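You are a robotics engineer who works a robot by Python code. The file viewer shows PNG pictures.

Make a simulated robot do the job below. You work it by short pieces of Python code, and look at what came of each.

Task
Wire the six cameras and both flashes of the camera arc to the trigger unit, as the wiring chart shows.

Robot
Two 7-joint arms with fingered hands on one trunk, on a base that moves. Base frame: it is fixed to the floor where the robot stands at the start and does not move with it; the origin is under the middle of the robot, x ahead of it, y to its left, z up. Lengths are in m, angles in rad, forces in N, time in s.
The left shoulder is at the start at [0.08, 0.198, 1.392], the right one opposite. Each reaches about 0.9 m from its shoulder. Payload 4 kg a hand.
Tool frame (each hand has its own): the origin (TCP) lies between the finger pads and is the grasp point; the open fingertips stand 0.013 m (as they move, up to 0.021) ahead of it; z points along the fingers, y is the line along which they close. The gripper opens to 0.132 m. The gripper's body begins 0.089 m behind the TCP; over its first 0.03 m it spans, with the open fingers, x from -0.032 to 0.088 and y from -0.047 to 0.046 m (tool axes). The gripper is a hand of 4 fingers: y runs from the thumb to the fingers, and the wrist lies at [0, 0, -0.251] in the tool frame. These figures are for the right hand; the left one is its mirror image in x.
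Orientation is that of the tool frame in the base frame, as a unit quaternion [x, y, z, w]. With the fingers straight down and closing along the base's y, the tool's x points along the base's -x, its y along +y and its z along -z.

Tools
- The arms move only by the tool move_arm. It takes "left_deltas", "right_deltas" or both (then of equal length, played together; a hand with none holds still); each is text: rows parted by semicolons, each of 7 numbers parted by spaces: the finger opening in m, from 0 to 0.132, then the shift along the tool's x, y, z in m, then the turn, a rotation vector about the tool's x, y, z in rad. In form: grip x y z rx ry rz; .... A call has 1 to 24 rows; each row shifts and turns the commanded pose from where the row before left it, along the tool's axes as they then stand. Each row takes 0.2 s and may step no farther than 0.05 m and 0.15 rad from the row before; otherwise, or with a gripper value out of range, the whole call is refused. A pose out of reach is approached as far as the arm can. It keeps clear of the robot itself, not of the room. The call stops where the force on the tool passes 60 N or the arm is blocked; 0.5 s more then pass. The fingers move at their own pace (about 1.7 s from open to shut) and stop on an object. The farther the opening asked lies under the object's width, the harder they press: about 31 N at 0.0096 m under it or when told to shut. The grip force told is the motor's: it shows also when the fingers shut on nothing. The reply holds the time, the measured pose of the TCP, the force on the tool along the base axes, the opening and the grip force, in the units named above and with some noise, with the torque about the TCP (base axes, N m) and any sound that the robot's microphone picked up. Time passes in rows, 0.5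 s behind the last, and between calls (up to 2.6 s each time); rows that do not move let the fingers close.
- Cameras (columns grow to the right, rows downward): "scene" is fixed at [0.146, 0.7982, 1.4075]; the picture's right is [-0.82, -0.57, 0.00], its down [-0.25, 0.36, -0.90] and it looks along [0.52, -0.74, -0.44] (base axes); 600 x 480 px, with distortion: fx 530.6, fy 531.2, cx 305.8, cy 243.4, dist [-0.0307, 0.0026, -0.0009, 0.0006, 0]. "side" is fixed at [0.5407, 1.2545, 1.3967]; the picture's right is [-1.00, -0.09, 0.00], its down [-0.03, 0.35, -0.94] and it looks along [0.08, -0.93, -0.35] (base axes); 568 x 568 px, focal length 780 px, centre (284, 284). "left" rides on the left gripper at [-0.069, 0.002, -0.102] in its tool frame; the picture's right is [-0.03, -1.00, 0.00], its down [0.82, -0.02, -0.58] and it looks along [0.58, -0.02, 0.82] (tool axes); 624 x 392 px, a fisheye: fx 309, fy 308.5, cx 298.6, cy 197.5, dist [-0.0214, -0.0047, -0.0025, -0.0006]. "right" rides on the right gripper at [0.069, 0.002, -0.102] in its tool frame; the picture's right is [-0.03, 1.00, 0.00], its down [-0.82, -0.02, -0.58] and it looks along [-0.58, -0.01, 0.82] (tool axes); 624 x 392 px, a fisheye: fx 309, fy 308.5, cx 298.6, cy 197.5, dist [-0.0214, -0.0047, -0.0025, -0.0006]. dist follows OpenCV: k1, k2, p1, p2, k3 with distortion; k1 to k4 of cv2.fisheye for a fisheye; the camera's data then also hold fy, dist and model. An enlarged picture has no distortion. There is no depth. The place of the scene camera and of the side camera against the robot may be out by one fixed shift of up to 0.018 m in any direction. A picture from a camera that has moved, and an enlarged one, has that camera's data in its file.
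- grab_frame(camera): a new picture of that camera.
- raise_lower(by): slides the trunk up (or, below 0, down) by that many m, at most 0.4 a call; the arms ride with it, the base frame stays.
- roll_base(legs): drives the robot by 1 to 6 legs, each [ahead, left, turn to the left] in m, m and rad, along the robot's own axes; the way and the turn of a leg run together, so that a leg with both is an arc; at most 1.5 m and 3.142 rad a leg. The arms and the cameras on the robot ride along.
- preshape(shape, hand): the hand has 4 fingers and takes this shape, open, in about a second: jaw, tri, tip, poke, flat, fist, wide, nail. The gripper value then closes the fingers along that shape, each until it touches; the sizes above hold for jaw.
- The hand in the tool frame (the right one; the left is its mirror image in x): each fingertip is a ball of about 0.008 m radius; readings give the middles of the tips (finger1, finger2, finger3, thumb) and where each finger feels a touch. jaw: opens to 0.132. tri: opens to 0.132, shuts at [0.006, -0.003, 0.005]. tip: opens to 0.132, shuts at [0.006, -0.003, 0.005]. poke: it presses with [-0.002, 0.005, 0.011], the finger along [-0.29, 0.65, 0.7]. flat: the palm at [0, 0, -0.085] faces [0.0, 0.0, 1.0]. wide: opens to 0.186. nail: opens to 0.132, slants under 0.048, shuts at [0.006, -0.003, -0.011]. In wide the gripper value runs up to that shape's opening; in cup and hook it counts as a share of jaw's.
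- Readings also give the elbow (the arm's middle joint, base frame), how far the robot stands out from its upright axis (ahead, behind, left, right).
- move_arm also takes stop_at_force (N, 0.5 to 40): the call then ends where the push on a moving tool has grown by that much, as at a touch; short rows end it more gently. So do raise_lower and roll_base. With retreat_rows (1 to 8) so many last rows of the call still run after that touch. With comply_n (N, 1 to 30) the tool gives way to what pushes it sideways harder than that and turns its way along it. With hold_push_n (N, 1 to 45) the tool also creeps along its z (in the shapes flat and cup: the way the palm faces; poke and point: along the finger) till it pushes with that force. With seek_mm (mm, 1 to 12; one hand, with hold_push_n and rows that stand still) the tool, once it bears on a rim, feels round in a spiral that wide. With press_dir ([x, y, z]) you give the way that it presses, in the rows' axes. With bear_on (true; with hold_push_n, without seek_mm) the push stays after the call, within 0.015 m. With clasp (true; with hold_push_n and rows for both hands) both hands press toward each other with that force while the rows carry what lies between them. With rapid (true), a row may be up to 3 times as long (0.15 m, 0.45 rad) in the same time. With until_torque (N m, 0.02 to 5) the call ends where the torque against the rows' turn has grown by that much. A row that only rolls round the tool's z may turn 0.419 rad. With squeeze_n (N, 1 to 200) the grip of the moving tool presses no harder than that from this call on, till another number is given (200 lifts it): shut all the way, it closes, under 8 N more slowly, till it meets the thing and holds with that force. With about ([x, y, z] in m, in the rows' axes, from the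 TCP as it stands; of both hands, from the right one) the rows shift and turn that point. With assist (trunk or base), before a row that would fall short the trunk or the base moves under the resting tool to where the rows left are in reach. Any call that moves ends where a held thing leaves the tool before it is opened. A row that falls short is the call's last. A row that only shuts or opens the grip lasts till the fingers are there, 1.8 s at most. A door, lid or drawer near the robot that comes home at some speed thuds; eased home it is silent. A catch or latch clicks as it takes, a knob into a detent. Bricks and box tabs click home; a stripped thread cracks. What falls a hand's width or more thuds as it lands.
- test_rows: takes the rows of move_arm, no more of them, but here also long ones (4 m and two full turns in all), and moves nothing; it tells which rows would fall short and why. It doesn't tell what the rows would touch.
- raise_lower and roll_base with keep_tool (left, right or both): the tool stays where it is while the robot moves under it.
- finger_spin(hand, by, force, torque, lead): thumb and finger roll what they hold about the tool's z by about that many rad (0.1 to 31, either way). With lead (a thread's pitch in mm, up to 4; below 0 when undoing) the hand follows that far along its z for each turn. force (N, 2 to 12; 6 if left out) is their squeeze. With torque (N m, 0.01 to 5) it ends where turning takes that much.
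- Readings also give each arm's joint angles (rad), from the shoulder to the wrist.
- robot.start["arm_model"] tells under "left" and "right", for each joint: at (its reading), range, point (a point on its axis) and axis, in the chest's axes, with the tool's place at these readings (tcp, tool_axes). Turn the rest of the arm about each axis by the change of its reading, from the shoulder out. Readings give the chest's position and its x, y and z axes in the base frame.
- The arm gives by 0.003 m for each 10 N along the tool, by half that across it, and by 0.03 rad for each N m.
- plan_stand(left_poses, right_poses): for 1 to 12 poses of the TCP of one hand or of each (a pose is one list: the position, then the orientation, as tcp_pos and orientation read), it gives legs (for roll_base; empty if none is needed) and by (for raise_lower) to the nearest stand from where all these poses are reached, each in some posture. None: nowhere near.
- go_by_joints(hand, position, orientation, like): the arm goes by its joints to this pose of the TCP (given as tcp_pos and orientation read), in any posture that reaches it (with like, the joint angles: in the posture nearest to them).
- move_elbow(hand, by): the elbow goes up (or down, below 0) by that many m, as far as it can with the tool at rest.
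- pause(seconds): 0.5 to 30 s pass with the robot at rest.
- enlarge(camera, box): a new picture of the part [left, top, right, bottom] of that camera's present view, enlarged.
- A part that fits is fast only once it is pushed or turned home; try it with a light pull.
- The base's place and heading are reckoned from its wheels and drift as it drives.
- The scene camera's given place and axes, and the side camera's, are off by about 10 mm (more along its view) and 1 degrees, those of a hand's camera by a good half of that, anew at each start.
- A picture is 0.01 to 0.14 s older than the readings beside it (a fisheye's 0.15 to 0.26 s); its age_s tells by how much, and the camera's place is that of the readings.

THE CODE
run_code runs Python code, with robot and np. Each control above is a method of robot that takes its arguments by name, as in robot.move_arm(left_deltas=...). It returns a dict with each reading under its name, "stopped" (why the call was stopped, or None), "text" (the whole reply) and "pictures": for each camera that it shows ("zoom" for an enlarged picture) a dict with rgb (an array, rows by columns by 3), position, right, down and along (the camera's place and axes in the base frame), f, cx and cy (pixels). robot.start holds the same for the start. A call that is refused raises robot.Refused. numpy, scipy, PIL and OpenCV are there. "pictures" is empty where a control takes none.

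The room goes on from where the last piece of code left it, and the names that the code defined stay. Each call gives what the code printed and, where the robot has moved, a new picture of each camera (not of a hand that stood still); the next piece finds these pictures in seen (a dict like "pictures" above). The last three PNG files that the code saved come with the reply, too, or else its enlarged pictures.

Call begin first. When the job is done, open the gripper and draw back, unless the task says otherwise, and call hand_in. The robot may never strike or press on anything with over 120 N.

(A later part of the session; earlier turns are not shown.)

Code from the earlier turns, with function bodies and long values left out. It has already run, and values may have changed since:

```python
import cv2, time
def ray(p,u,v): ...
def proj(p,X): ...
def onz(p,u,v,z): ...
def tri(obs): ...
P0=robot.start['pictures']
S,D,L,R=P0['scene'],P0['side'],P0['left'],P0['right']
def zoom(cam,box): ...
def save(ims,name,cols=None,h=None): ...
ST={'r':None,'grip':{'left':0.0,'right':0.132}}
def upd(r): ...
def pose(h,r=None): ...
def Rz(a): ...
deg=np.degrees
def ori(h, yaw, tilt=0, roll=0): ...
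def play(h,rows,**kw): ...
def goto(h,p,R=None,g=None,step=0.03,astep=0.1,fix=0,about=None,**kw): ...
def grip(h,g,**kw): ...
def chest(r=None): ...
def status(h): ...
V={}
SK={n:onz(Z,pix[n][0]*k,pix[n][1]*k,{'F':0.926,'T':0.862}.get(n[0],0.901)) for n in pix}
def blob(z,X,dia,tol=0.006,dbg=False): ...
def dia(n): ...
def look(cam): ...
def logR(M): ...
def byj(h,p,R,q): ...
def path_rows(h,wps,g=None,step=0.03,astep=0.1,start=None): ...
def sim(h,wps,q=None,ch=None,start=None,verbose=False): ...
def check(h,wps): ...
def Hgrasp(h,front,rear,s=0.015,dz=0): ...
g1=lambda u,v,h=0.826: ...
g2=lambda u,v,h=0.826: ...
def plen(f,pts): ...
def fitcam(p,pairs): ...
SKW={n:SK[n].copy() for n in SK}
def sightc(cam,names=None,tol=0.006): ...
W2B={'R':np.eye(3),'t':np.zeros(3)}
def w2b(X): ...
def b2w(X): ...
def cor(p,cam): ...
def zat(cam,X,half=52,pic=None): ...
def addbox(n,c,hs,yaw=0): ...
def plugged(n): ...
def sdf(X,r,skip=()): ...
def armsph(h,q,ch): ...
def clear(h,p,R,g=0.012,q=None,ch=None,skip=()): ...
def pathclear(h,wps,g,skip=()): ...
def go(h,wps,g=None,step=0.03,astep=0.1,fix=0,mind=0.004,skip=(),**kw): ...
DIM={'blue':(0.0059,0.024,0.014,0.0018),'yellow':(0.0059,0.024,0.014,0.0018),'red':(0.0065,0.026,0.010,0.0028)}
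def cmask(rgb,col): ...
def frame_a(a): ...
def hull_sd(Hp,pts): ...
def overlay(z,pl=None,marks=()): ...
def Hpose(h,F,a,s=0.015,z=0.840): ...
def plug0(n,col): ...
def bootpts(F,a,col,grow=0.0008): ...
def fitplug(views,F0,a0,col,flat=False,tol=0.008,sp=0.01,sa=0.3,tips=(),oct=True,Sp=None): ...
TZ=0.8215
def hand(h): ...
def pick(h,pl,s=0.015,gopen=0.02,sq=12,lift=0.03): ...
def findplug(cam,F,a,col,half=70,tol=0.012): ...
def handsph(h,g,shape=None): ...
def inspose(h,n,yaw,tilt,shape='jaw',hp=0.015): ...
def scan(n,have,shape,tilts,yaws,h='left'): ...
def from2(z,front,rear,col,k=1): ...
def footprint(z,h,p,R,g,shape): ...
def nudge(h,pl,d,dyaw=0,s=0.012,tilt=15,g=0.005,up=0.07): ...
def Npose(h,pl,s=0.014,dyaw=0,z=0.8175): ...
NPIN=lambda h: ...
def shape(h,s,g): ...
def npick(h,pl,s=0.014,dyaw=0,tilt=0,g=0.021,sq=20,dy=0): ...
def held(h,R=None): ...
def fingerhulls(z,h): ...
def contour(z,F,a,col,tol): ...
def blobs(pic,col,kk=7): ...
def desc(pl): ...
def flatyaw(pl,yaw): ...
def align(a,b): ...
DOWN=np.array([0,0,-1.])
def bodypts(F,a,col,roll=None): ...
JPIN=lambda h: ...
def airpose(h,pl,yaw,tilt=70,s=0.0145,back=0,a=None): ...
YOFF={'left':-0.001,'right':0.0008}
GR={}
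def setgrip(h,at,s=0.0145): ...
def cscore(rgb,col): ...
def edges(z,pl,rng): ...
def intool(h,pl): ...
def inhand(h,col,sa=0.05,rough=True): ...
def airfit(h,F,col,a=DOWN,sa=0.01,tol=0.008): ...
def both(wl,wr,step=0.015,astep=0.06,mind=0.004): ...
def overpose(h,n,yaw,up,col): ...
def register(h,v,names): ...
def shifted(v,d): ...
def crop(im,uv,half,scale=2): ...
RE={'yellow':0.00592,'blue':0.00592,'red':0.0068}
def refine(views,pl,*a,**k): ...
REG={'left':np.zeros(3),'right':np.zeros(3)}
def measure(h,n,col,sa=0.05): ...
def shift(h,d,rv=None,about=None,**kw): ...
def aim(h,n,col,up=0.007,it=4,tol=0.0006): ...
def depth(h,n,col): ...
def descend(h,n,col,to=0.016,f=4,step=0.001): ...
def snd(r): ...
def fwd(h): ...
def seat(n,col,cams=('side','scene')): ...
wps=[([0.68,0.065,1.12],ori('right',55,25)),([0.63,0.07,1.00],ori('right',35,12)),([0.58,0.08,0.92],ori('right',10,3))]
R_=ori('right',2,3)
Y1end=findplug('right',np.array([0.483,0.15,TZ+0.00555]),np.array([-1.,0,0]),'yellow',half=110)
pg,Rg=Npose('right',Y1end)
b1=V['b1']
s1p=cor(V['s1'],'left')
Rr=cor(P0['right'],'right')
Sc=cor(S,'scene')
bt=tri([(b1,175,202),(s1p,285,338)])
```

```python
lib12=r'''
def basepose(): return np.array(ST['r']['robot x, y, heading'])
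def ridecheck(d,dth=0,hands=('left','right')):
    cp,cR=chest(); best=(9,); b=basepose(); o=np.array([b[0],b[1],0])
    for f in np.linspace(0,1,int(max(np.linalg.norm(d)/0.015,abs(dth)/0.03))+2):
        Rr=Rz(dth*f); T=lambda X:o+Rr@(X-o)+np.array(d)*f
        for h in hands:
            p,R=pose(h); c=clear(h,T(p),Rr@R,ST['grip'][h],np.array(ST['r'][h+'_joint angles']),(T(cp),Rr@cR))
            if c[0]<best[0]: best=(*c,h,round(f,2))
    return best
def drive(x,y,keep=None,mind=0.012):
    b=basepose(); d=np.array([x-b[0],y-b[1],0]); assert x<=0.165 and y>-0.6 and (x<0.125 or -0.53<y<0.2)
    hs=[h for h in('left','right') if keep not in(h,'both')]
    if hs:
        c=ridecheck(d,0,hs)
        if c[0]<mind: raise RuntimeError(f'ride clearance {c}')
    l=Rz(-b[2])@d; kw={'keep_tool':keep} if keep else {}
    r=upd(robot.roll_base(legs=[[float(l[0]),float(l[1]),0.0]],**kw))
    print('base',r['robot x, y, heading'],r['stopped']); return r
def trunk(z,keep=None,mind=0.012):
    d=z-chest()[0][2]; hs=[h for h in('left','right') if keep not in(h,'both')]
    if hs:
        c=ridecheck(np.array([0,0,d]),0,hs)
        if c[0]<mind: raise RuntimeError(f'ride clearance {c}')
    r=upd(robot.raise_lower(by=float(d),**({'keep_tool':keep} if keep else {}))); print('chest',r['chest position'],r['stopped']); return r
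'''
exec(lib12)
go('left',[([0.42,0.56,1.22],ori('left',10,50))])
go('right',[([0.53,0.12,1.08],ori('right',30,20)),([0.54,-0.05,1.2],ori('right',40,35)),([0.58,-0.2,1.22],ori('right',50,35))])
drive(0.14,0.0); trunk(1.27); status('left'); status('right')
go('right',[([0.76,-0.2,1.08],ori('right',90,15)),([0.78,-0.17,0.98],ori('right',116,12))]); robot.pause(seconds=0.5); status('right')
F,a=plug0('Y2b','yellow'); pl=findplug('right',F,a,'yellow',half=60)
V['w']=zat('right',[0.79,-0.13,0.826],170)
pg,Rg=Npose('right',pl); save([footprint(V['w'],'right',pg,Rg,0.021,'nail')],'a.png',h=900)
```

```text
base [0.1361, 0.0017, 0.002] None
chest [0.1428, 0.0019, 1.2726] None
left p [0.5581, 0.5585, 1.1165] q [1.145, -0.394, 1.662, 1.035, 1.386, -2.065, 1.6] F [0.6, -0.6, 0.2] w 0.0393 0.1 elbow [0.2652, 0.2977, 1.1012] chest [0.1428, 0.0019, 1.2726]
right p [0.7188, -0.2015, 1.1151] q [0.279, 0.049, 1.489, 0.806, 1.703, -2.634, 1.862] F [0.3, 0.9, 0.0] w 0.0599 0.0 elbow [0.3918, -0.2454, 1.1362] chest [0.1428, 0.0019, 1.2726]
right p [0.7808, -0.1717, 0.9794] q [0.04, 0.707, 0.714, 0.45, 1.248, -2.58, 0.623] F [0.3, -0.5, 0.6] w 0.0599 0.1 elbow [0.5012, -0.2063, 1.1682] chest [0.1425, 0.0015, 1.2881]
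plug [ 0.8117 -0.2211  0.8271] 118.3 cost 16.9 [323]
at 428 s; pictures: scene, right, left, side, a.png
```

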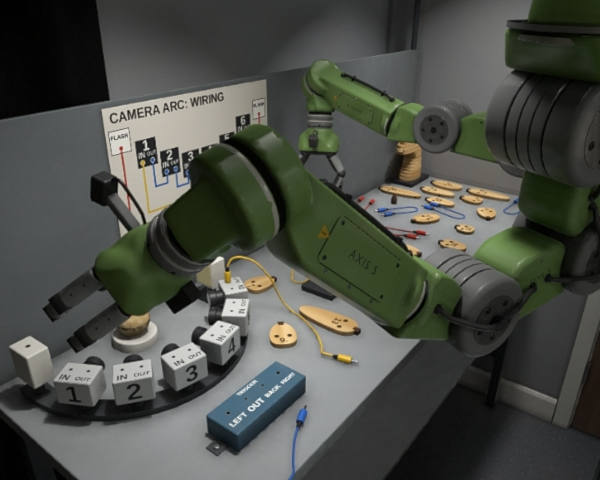

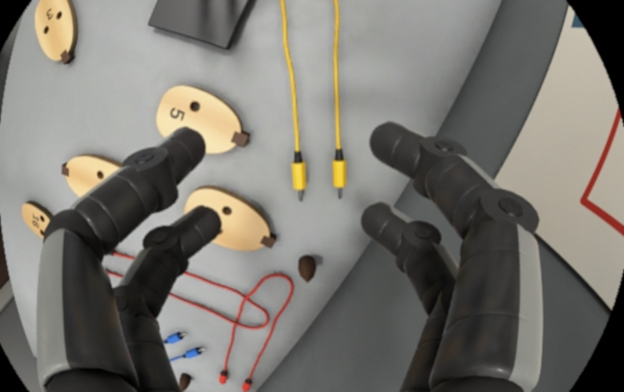

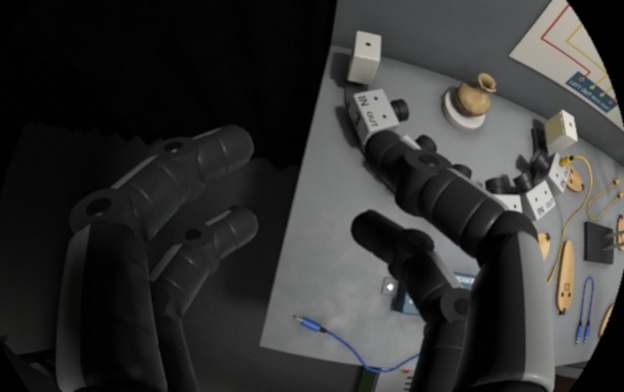

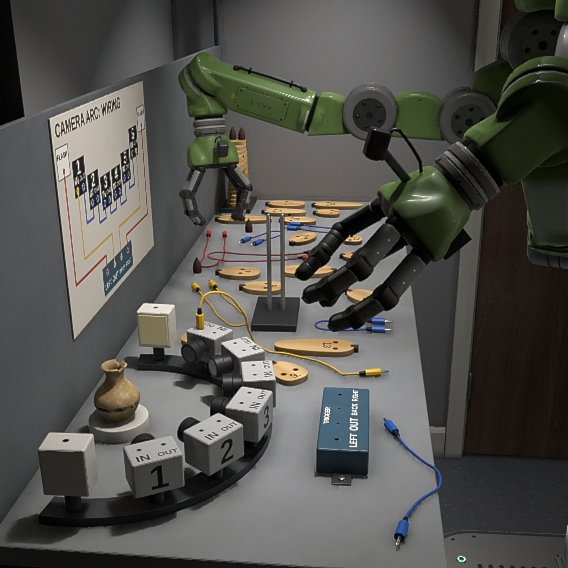

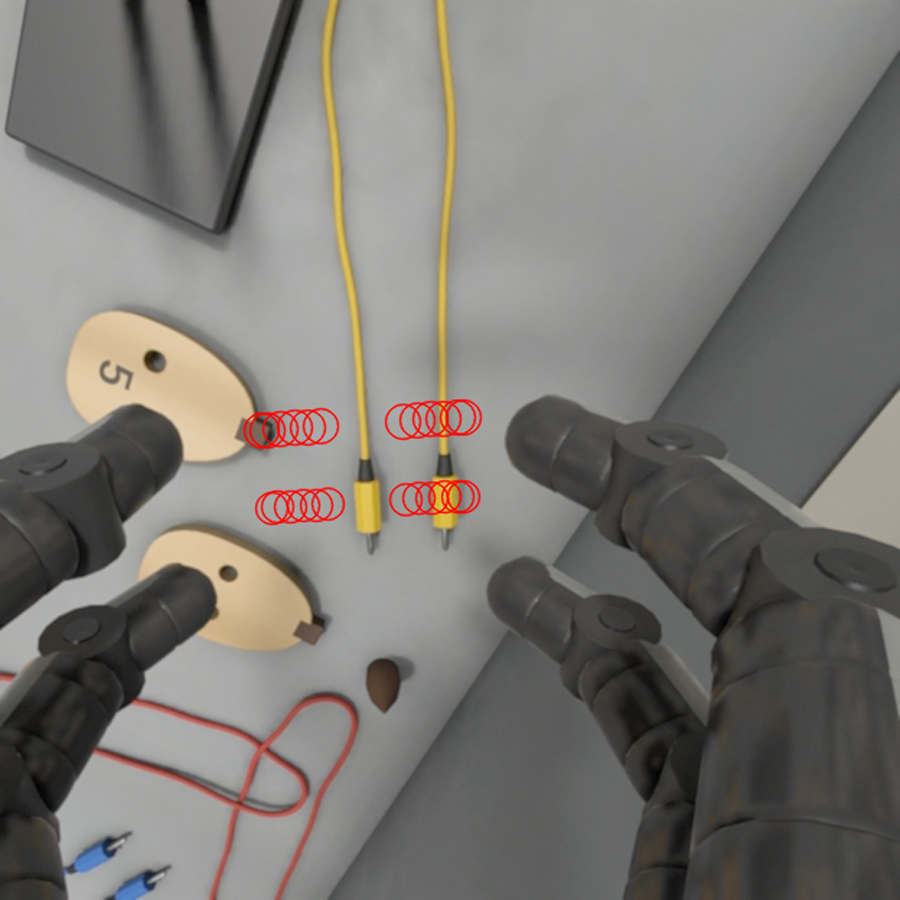

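```python
def hover(h,F,a,col,up=0.07,g=0.05,half=70,tol=0.012):
    pg,Rg=Hpose(h,F,a); go(h,[(pg+[0,0,up],Rg)],g=g); robot.pause(seconds=0.5); return findplug(h,F,a,col,half=half,tol=tol)
def spread(h,pl,side,reach=0.046,push=0.0,g0=0.018,s=0.012):
    # side: unit vector (base frame) from target toward its twin
    pg,Rg=Hpose(h,pl['F'],pl['a'],s,0.842); sy=np.sign(Rg[:,1]@side); 
    go(h,[(pg+[0,0,0.03],Rg),(pg,Rg)],g=g0,step=0.012,fix=2,mind=-0.003); print('at',pose(h)[0]-pg)
    goto(h,pg-[0,0,0.010],Rg,step=0.001,stop_at_force=2); print('touch z',pose(h)[0][2]); shift(h,[0,0,0.002])
    t0=0.0075+g0/2; ex=(t0-0.0125+push) if push>0 else 0
    lt=-t0+ex; rt=reach+push; g1=rt-lt-0.015; c=(rt+lt)/2; n=10
    play(h,[[g0+(g1-g0)*(i+1)/n,0,sy*c/n,0,0,0,0] for i in range(n)]); hand(h)
    play(h,[[g1-0.004,0,0,-0.004,0,0,0],[g1-0.004,0,0,-0.015,0,0,0]])
    return pl['F']+sy*Rg[:,1]*push,pl['a']
pl=hover('right',pl['F'],pl['a'],'yellow')
F,a=spread('right',pl,np.array([1,0.4,0]),reach=0.046,push=0.008)
pl=hover('right',F,a,'yellow',half=130,g=0.07)
pg,Rg=Npose('right',pl); save([footprint(pl['z'],'right',pg,Rg,0.021,'nail')],'a.png')
```

```text
plug [ 0.8107 -0.2195  0.8271] 118.2 cost 13.8 [367]
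at [ 0.0004 -0.0004 -0.0001]
STOPPED stopped in row 9 (right hand): the force on the tool changed by as much as was asked; the commanded pose now lies on the row's line, as far along as the tool got
touch z 0.8343
right w 0.0435 f 0.1 tips [[-0.0175, 0.029, 0.0046], [-0.0176, -0.0302, 0.0059]] touch None F [-0.1, -0.2, 0.2]
plug [ 0.8204 -0.215   0.8271] 123.3 cost 4.8 [168]
at 440 s; pictures: scene, right, side, a.png
```

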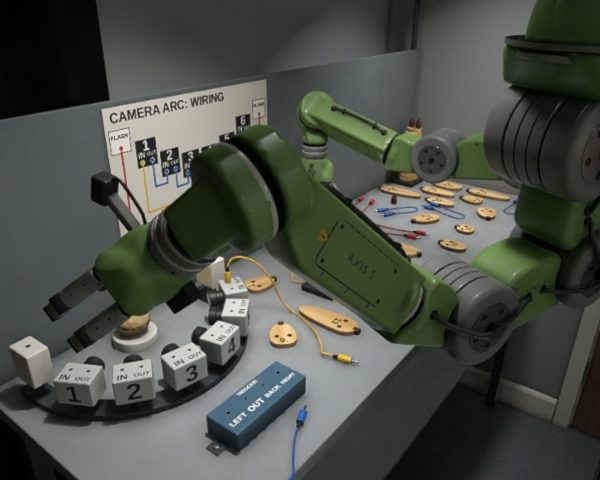

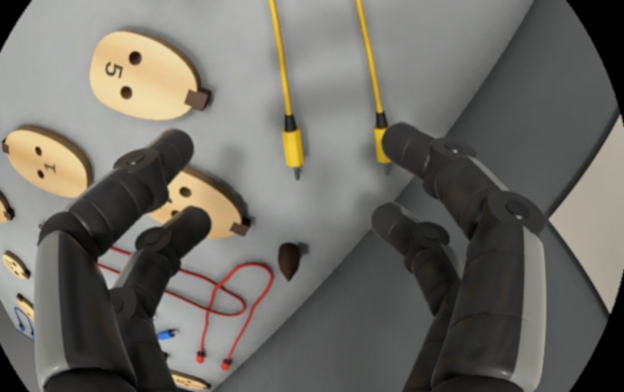

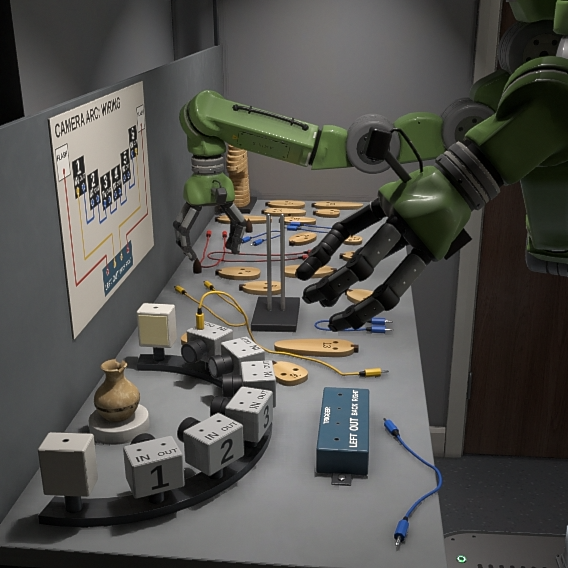

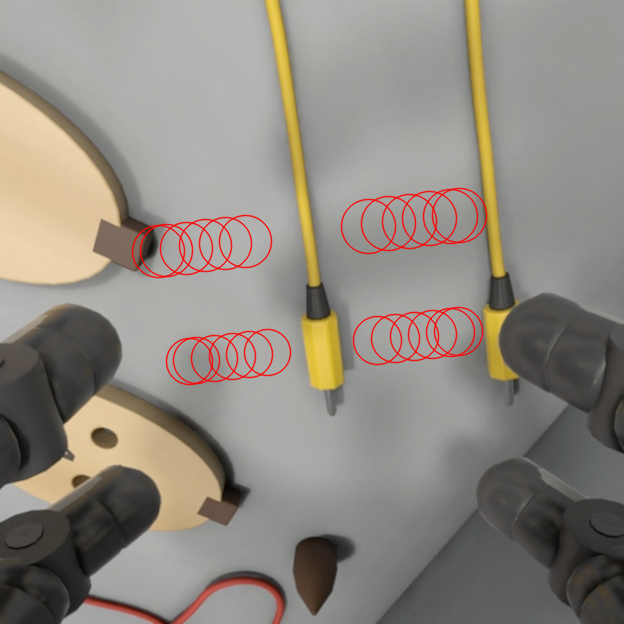

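```python
p,R=pose('right'); go('right',[(p+[-0.02,0,0.02],R)])
npick('right',pl,0.013,-5,5,g=0.018)
def lift(h,wps,step=0.01):
    for wp in wps:
        go(h,[wp],step=step,astep=0.06)
        if not held(h): hand(h); raise RuntimeError('LOST')
    hand(h)
lift('right',[([0.80,-0.16,0.95],ori('right',110,8)),([0.79,-0.15,1.06],ori('right',95,15))])
save([zat('side',[0.8,-0.13,0.93],110)],'a.png')
```

```text
at [ 0.8039 -0.1871  0.8263] want [ 0.8043 -0.1875  0.8191]
down [ 0.8044 -0.1858  0.8176] [-0.6, 0.6, 3.6] [None, [-0.0228, 0.0106, -0.0047], [-0.0234, -0.012, -0.0047], None]
right w 0.0 f 4.7 tips [[-0.0181, 0.0113, -0.0115], [-0.0181, -0.012, -0.0106]] touch [None, [-0.0191, 0.0057, -0.0106], [-0.018, -0.0069, -0.0099], None] F [0.53, -0.66, 3.48]
right w 0.0 f 4.7 tips [[-0.0181, 0.0113, -0.0115], [-0.0181, -0.012, -0.0106]] touch [None, [-0.0191, 0.0054, -0.0104], [-0.0172, -0.0065, -0.011], None] F [0.8, -0.4, 0.4]
right w 0.0 f 20.0 tips [[-0.0193, 0.0101, -0.0118], [-0.0182, -0.0108, -0.0127]] touch [None, [-0.019, 0.0049, -0.012], [-0.0183, -0.0059, -0.0118], None] F [0.06, -0.38, -0.13]
right w 0.0 f 20.0 tips [[-0.0193, 0.0101, -0.0118], [-0.0182, -0.0108, -0.0127]] touch [None, [-0.0186, 0.0056, -0.0131], [-0.0183, -0.0066, -0.0122], None] F [0.1, -0.1, -0.9]
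at 462 s; pictures: scene, right, side, a.png
```

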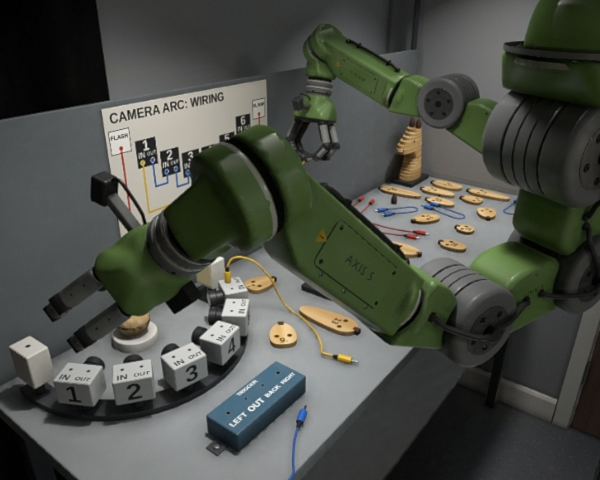

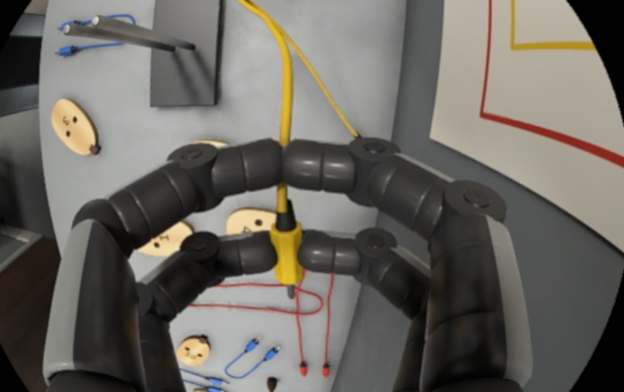

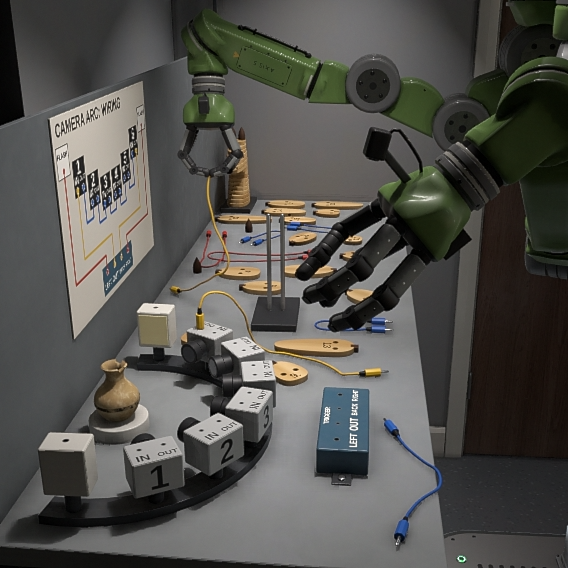

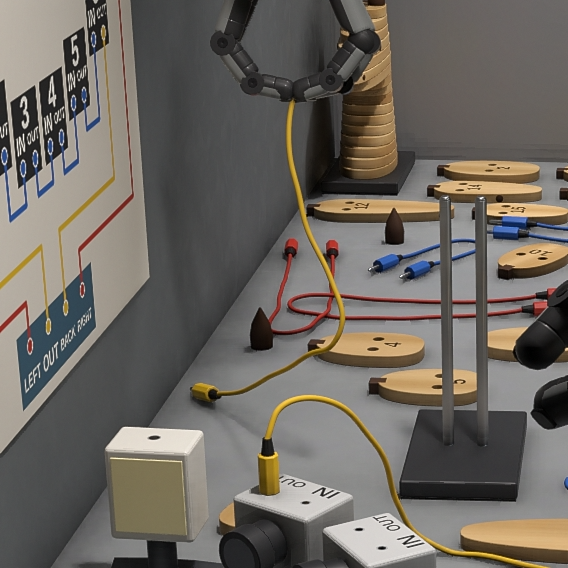

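```python
trunk(1.39); 
lift('right',[([0.78,-0.15,1.27],ori('right',70,35)),([0.74,-0.14,1.40],ori('right',50,55))]); status('right')
upd(robot.pause(seconds=1.5))
go('left',[([0.62,0.45,1.20],ori('left',-15,60))])
drive(0.06,0.0); drive(0.06,0.30); upd(robot.pause(seconds=2)); status('left'); status('right'); hand('right')
```

```text
chest [0.1444, 0.0002, 1.3872] None
right w 0.0 f 19.7 tips [[-0.0193, 0.0101, -0.0118], [-0.0182, -0.0108, -0.0127]] touch [None, [-0.0181, 0.0051, -0.0121], [-0.0179, -0.0055, -0.012], None] F [-0.5, 0.1, -0.4]
right p [0.7403, -0.1397, 1.3993] q [0.255, 0.337, 1.529, 0.714, 1.789, -2.389, 1.943] F [-0.5, 0.1, -0.4] w 0.0 19.7 elbow [0.421, -0.2491, 1.3028] chest [0.142, 0.0013, 1.3796]
base [0.0637, -0.0035, 0.003] None
base [0.0545, 0.2873, 0.009] None
left p [0.5342, 0.7438, 1.202] q [1.021, -0.429, 1.529, 1.119, 1.688, -2.065, 1.393] F [0.0, 0.0, 0.2] w 0.0393 0.0 elbow [0.1855, 0.5708, 1.1725] chest [0.0605, 0.2891, 1.369]
right p [0.6598, 0.1567, 1.3991] q [0.257, 0.361, 1.578, 0.63, 1.782, -2.379, 1.929] F [-0.5, -1.1, -1.2] w 0.0 20.0 elbow [0.3354, 0.0434, 1.308] chest [0.0605, 0.2891, 1.369]
right w 0.0 f 20.0 tips [[-0.0193, 0.0101, -0.0118], [-0.0182, -0.0108, -0.0127]] touch [None, [-0.0177, 0.0056, -0.0128], [-0.0183, -0.006, -0.012], None] F [-0.02, 0.02, -0.28]
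at 480 s; pictures: scene, right, left, side
```

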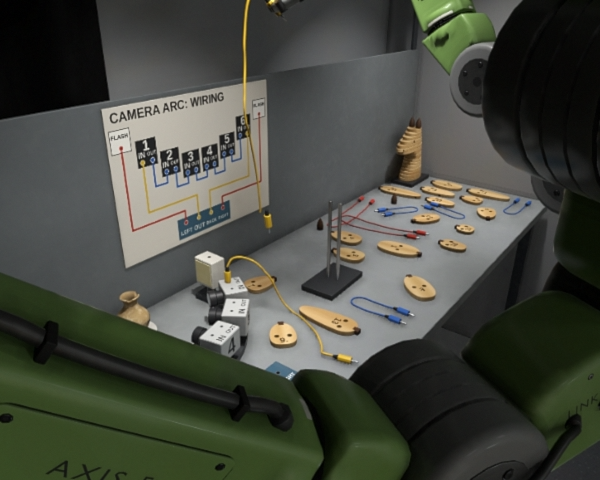

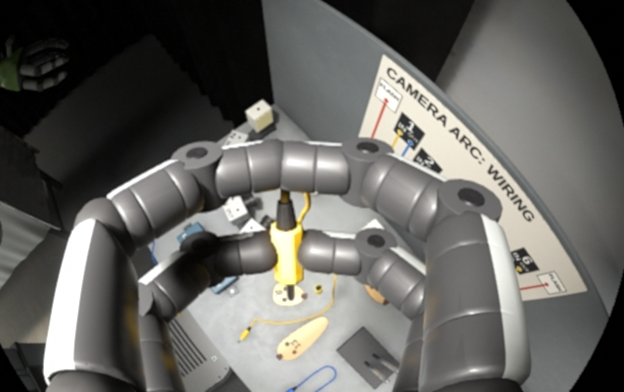

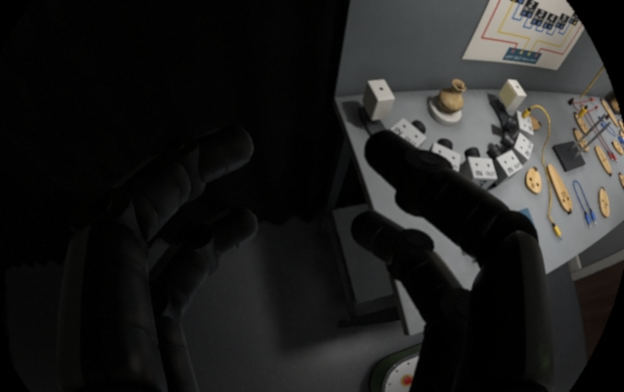

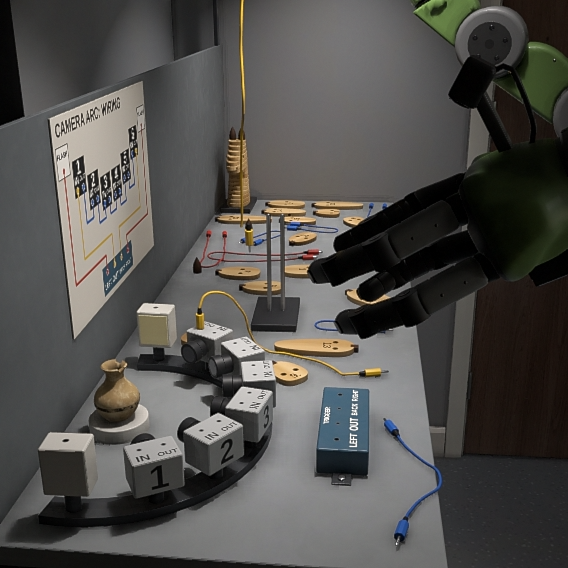

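```python
lib13=r'''
DONE={'6O':'yellow'}
def localize(h,names=None,tol=0.013,maxn=5):
    pic=look(h); cand=[]
    for n in (names or SK):
        if n in DONE: continue
        u,v=proj(pic,SK[n]); 
        if (SK[n]-pic['position'])@pic['along']>0 and 30<v<370 and abs(u-300)<230: cand.append((np.hypot(u-300,(v-160)),n))
    obs={}
    for _,n in sorted(cand):
        if n in obs: continue
        z=zat(h,SK[n],52,pic)
        for m in SK:
            if m in DONE or m in obs: continue
            u,v=proj(z,SK[m])
            if 40<u<584 and 40<v<584 and (SK[m]-z['position'])@z['along']>0:
                b=blob(z,SK[m],dia(m),tol)
                if b: obs[m]=onz(z,*b[1],SK[m][2])
        if len(obs)>=maxn: break
    if not obs: print('no sockets seen'); return None
    ns=list(obs); A=np.array([SK[n] for n in ns]); B=np.array([obs[n] for n in ns]); d=B-A; med=np.median(d,0); k=np.linalg.norm(d-med,axis=1)<0.003; A,B=A[k],B[k]
    ca,cb=A.mean(0),B.mean(0); a,b=A-ca,B-cb; th=np.sum(a[:,0]*b[:,1]-a[:,1]*b[:,0])/(np.sum(a[:,:2]**2)+0.0015)
    Rr=Rz(th); t=cb-Rr@ca; t[2]=0; res=A@Rr.T+t-B
    W2B['R']=Rr@W2B['R']; W2B['t']=Rr@W2B['t']+t
    for n in SK: SK[n]=w2b(SKW[n])
    print('localize',[n for n,kk in zip(ns,k) if kk],'shift mm',((cb-ca)*1000).round(1),'rot',round(deg(th),2),'res',(np.abs(res).max()*1000).round(2),'total rot',round(deg(logR(W2B['R'])[2]),2))
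    for hh in REG: REG[hh]=np.zeros(3)
def finddangle(h,col,hold,kk=7):
    pic=look(h); bs=blobs(pic,col,kk); best=None
    for A,c in bs:
        o,d=ray(pic,*c); dh=d[:2]/np.linalg.norm(d[:2]); t=((hold[:2]-o[:2])@dh)/np.linalg.norm(d[:2]); X=o+d*t
        # size cue
        sinv=np.linalg.norm(d[:2]); ar=(0.023*sinv+0.009*abs(d[2]))*0.011*(1 if col!='red' else 1.3); t2=pic['f']*np.sqrt(ar/A); X2=o+d*t2
        e=np.linalg.norm(X2-hold)
        if best is None or e<best[0]: best=(e,X2,c,A)
    print('dangle',None if best is None else (round(best[0],3),best[1].round(3),best[2],best[3])); return best[1]
'''
exec(lib13)
go('left',[([0.60,0.58,1.12],ori('left',-25,65)),([0.65,0.45,1.08],ori('left',-35,70))],g=0.09); upd(robot.pause(seconds=0.5))
localize('left')
go('right',[([0.68,0.34,1.41],ori('right',55,55))],step=0.012); upd(robot.pause(seconds=4))
X=finddangle('left','yellow',np.array([0.70,0.37,1.05]))
```

```text
localize ['2I', '2O', '3I', '3O', '4O', '5I'] shift mm [-2.9 -2.9  0. ] rot 0.25 res 0.65 total rot 0.25
dangle (np.float64(0.038), array([0.709, 0.343, 1.025]), array([373.6, 117.5]), 439)
at 495 s; pictures: scene, right, left, side, 811_zoom.png, 812_zoom.png, 813_zoom.png
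```

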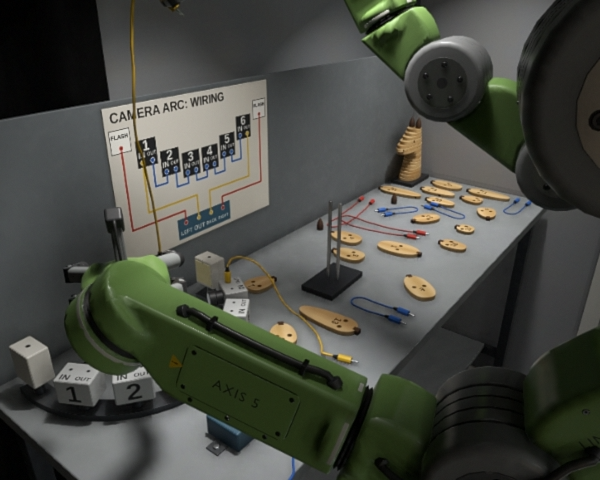

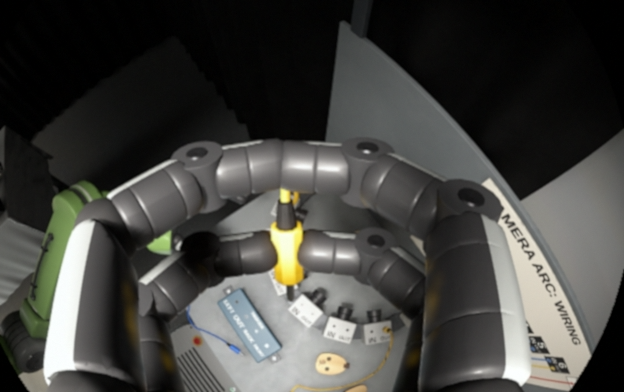

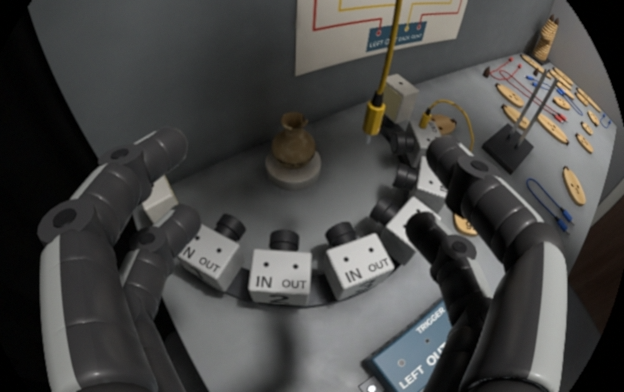

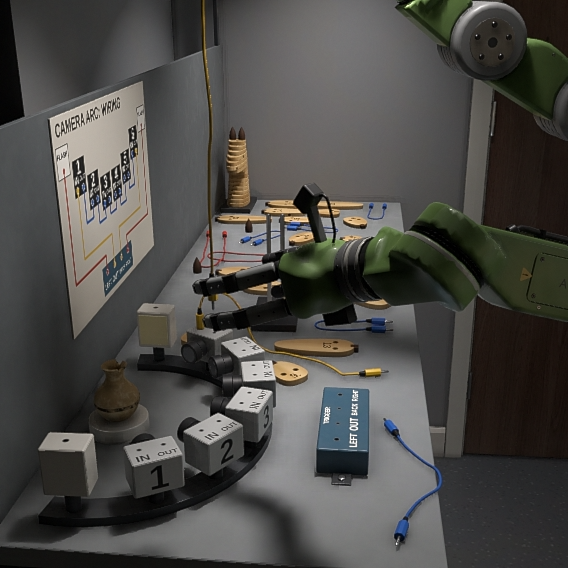

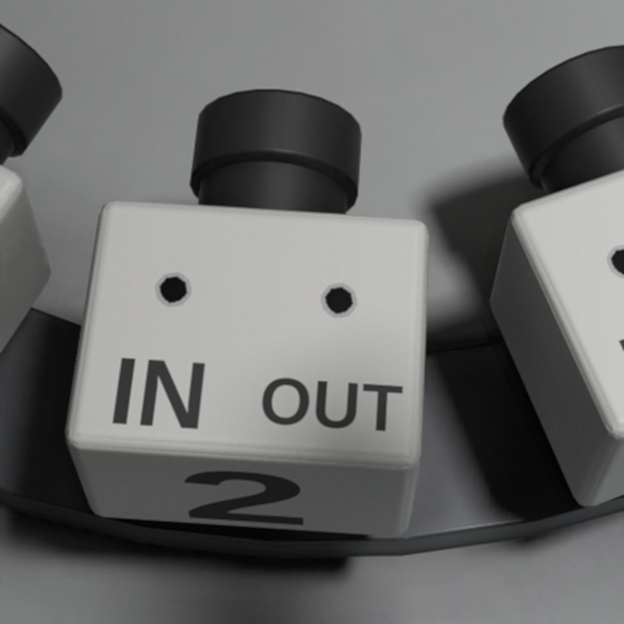

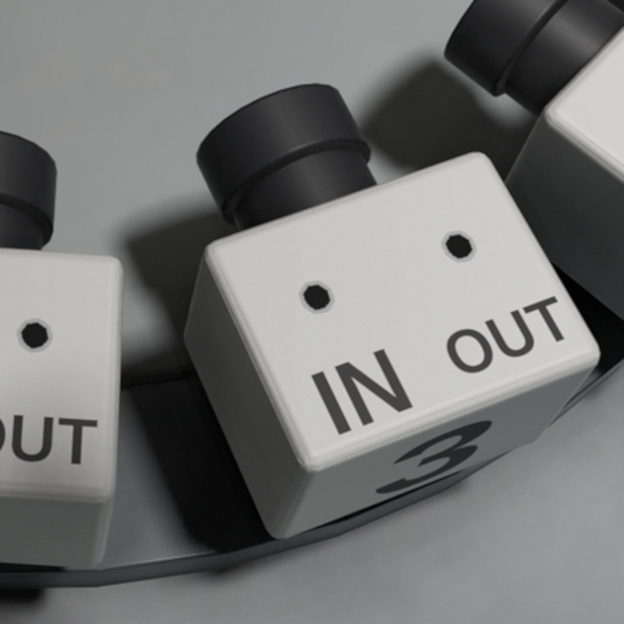

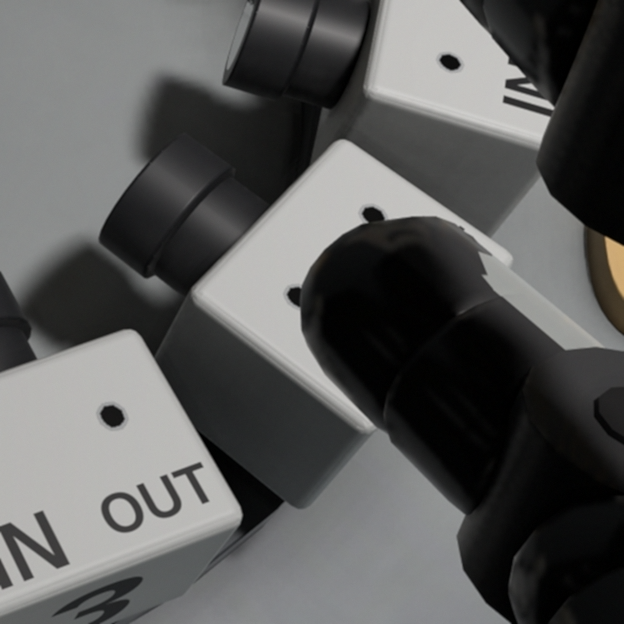

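```python
lib14=r'''
GRN={}
def rollof(a,n): a,u,v=frame_a(a); return float(np.arctan2(n@v,n@u))
def normalof(pl): a,u,v=frame_a(pl['a']); return np.cos(pl['roll'])*u+np.sin(pl['roll'])*v
def keep(h,pl): GR[h]=(pl['Ft'],pl['at']); GRN[h]=pose(h)[1].T@normalof(pl)
def guess(h,col):
    p,R=pose(h); Ft,at=GR[h]; return {'F':p+R@Ft,'a':R@at,'roll':rollof(R@at,R@GRN[h]),'col':col,'tip':p+R@(Ft+at*DIM[col][2])}
def bestfit(v,g,sa=0.04,sp=0.002,offs=((0,0),(1,0),(-1,0),(0,1),(0,-1))):
    out=[]
    for dx,dy in offs:
        g2=dict(g); g2['F']=g['F']+0.0012*(dx*v['right']+dy*v['down'])
        try: pl=refine([v],g2,g['a'],sa=sa,sp=sp,F0=g['F'])
        except Exception as e: continue
        if pl['n']:
            c,s=edges(v,pl,0.0005); col=pl['col']; d0=DIM[col]; DIM[col]=(RE[col],*d0[1:]); d=np.abs(hull_sd(proj(v,bodypts(pl['F'],pl['a'],col,pl['roll'])),c))/s if len(c) else np.array([1]); DIM[col]=d0
            pl['good']=int((d<0.00012).sum()); out.append((pl['good']-0.3*pl['cost'],pl))
    return max(out,key=lambda o:o[0])[1]
def inhand(h,col,sa=0.04,sp=0.002):
    g=guess(h,col); v=zat(h,g['F']+g['a']*0.0,52); pl=bestfit(v,g,sa,sp); pl['z']=v; intool(h,pl); print('   good',pl['good']); return pl
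def airfit(h,F,col,a=DOWN,sa=0.02,tol=0.008):
    v=zat(h,F-a*0.01,52); pl=fitplug([v],F,a,col,sa=max(sa,0.02),tol=tol,sp=0.02); pl=fitplug([v],pl['F'],a,col,sa=max(sa,0.02),tol=0.004,sp=0.02); pl=refine([v],pl,a,sa=sa,sp=0.01); pl['z']=v; return intool(h,pl)
def airgrab(h,X,col,yaw,tilt=76,s=0.0145,g=0.04,sq=22,sa=0.03,yawlim=22.5):
    pl=airfit(h,X+DOWN*0.012,col,tol=0.014,sa=sa); yw=flatyaw(pl,yaw); yw=np.clip(yw,yaw-yawlim,yaw+yawlim); print('yaw',round(yw,1))
    yo=lambda R:R[:,1]*YOFF[h]
    p1,R1=airpose(h,pl,yw,tilt,s,back=0.055); p2,_=airpose(h,pl,yw,tilt,s,back=0.025)
    go(h,[(p1-yo(R1),R1),(p2-yo(R1),R1)],g=g,step=0.015); upd(robot.pause(seconds=1))
    pl=airfit(h,pl['F'],col,sa=sa); a=pl['a']
    for i in range(3):
        pg,Rg=airpose(h,pl,yw,tilt,s,a=a); go(h,[(pg-yo(Rg),Rg)],step=0.008); upd(robot.pause(seconds=0.7))
        pl=airfit(h,pl['F'],col,a=a,sa=0.02)
        if np.hypot(pl['off'][0],pl['off'][2])<0.0011 and abs(pl['off'][1])<0.0025 and abs(pl['s']-s)<0.002: break
    assert np.hypot(pl['off'][0],pl['off'][2])<0.002 and abs(pl['off'][1])<0.004 and abs(pl['s']-s)<0.003,'not centred'
    keep(h,pl); GR[h]=(pl['Ft']-[0,pl['off'][1],0],pl['at']); i0=overlay(pl['z'],pl)
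    play(h,[[0.019,0,0,0,0,0,0]]); play(h,[[0.0,0,0,0,0,0,0]]*5,squeeze_n=6); hand(h)
    play(h,[[0.0,0,0,0,0,0,0]]*3,squeeze_n=sq); upd(robot.pause(seconds=0.6)); hand(h); assert held(h)
    pl=inhand(h,col); keep(h,pl); return [i0,overlay(pl['z'],pl)]
'''
exec(lib14); YOFF['left']=-0.0028
ims=airgrab('left',X,'yellow',-35,sa=0.1)
save(ims,'a.png',h=480)
```

```text
left F [0.7018 0.3518 1.0224] tilt 2.4 a [-0.032  0.027 -0.999] roll 20 cost 36.2 [181] | s 31.8 off [-31.5 -47.2  99.3] at [0.953 0.006 0.304]
yaw -19.6
left F [0.7021 0.3543 1.0226] tilt 1.1 a [-0.02 -0.   -1.  ] roll 18 cost 15.5 [130] | s 15.3 off [-6.   2.8 22.4] at [ 0.965 -0.027  0.262]
left F [0.7022 0.3547 1.022 ] tilt 1.6 a [-0.028  0.003 -1.   ] roll 19 cost 15.1 [155] | s 15.5 off [ 0.4  1.3 -1.8] at [0.973 0.006 0.229]
left F [0.7027 0.3544 1.022 ] tilt 1.9 a [-0.032  0.007 -0.999] roll 19 cost 18.7 [156] | s 13.4 off [-0.3 -0.9  1.4] at [0.972 0.002 0.233]
left F [0.7028 0.3546 1.0227] tilt 1.2 a [-0.021 -0.    -1.   ] roll 18 cost 12.5 [149] | s 13.5 off [-0.2 -0.5  0.9] at [ 0.97  -0.006  0.242]
left w 0.0016 f 6.3 tips [[0.0176, 0.013, 0.0046], [0.019, -0.0102, 0.0056]] touch [None, [0.0189, 0.0074, 0.0046], [0.0177, -0.0042, 0.0037], None] F [-0.13, 0.22, 0.03]
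left w 0.0006 f 22.1 tips [[0.0179, 0.0045, 0.0019], [0.0178, -0.0016, 0.0018]] touch None F [-0.09, 0.13, -0.31]
Traceback (most recent call last):
  File "code67", line 40, in <module>
    ims=airgrab('left',X,'yellow',-35,sa=0.1)
AssertionError
at 507 s; pictures: scene, left, side, 830_zoom.png, 835_zoom.png, 840_zoom.png
```

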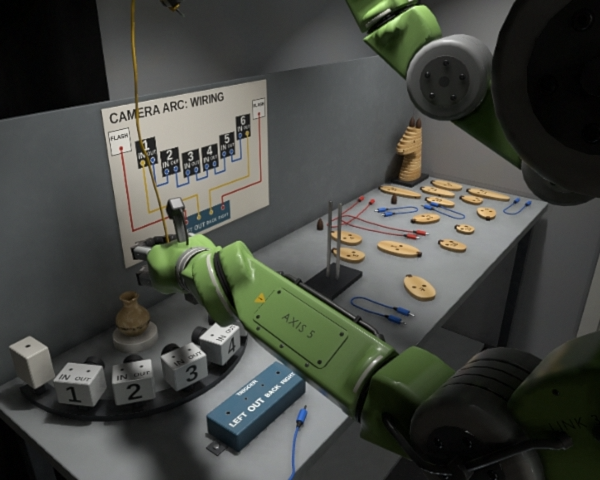

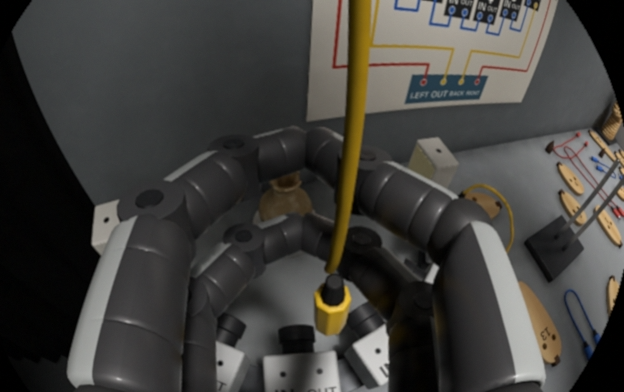

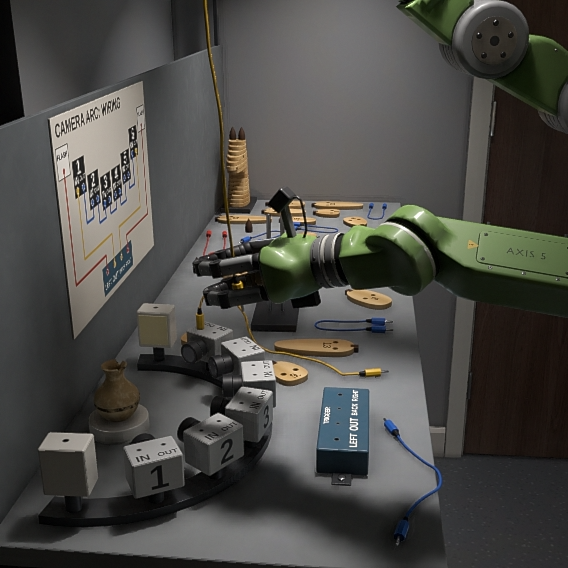

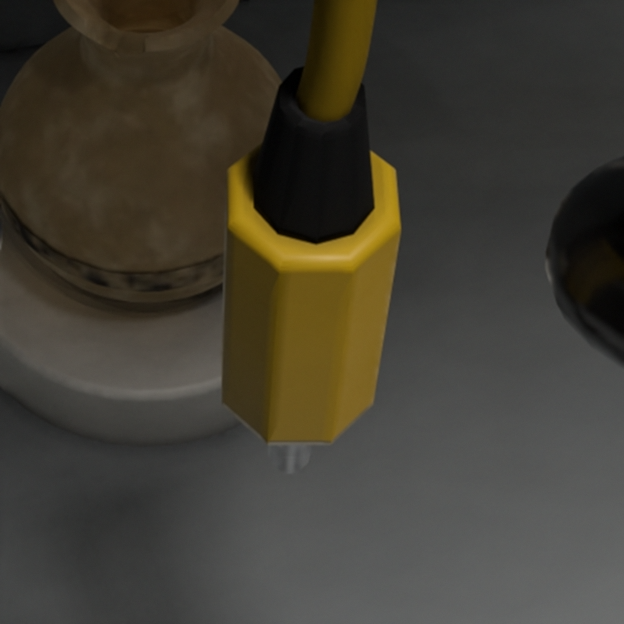

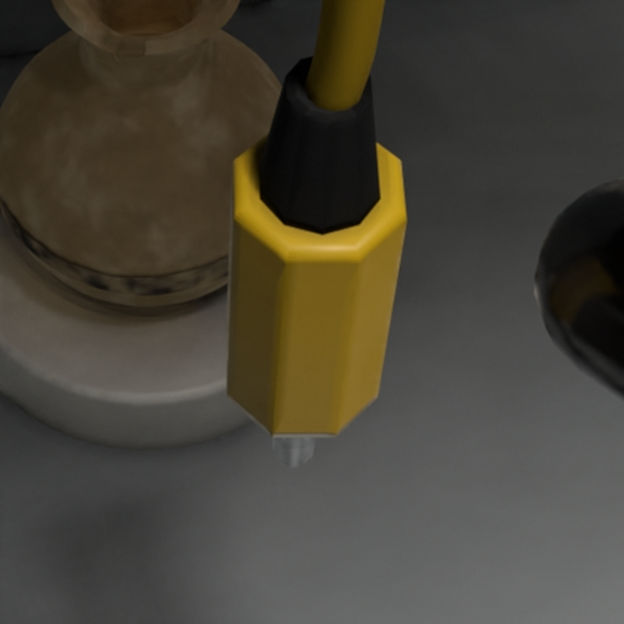

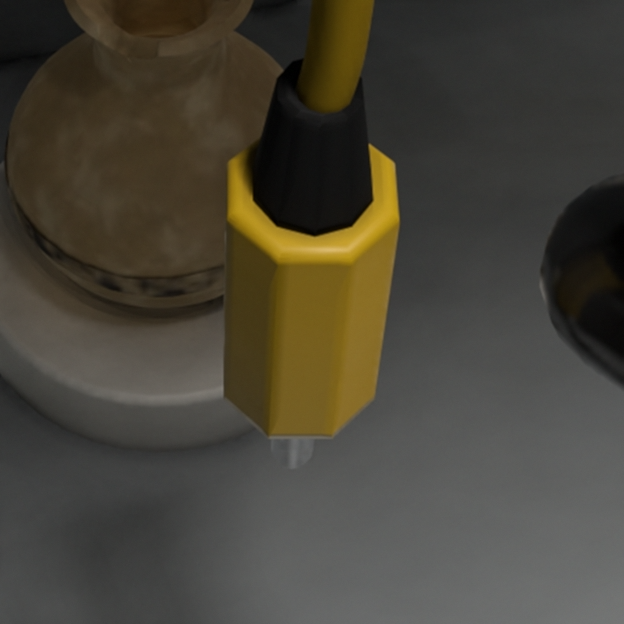

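```python
grip('left',0.045); upd(robot.pause(seconds=5))
X=finddangle('left','yellow',np.array([0.70,0.355,1.035]))
pl=airfit('left',X+DOWN*0.012,'yellow',tol=0.014,sa=0.05); p,R=pose('left'); yw=deg(np.arctan2(R[1,2],R[0,2])); print(yw,flatyaw(pl,yw))
def tipsproj(h,z):
    p,R=pose(h); im=overlay(z,z.get('pl'))
    for t in ST['r'][h+'_fingertips']:
        X=p+R@(np.array(t)+[0,YOFF[h],0]); s=z['f']/((X-z['position'])@z['along']); cv2.circle(im,tuple(proj(z,X).astype(int).tolist()),int(0.008*s),(255,0,0),1,cv2.LINE_AA)
    return im
z=zat('left',pl['F']+[0,0,0.012],90); z['pl']=pl
save([tipsproj('left',z),overlay(zat('side',pl['F'],47),pl)],'a.png')
```

```text
dangle (np.float64(0.016), array([0.695, 0.361, 1.021]), array([301.8, 265.5]), 1017)
left F [0.6879 0.3634 1.0234] tilt 4.6 a [-0.079 -0.01  -0.997] roll 17 cost 6.4 [124] | s 13.9 off [  3.1   3.3 -15.1] at [ 0.981 -0.034  0.192]
-19.2329331465089 -17.086523811689503
at 515 s; pictures: scene, left, side, a.png
```

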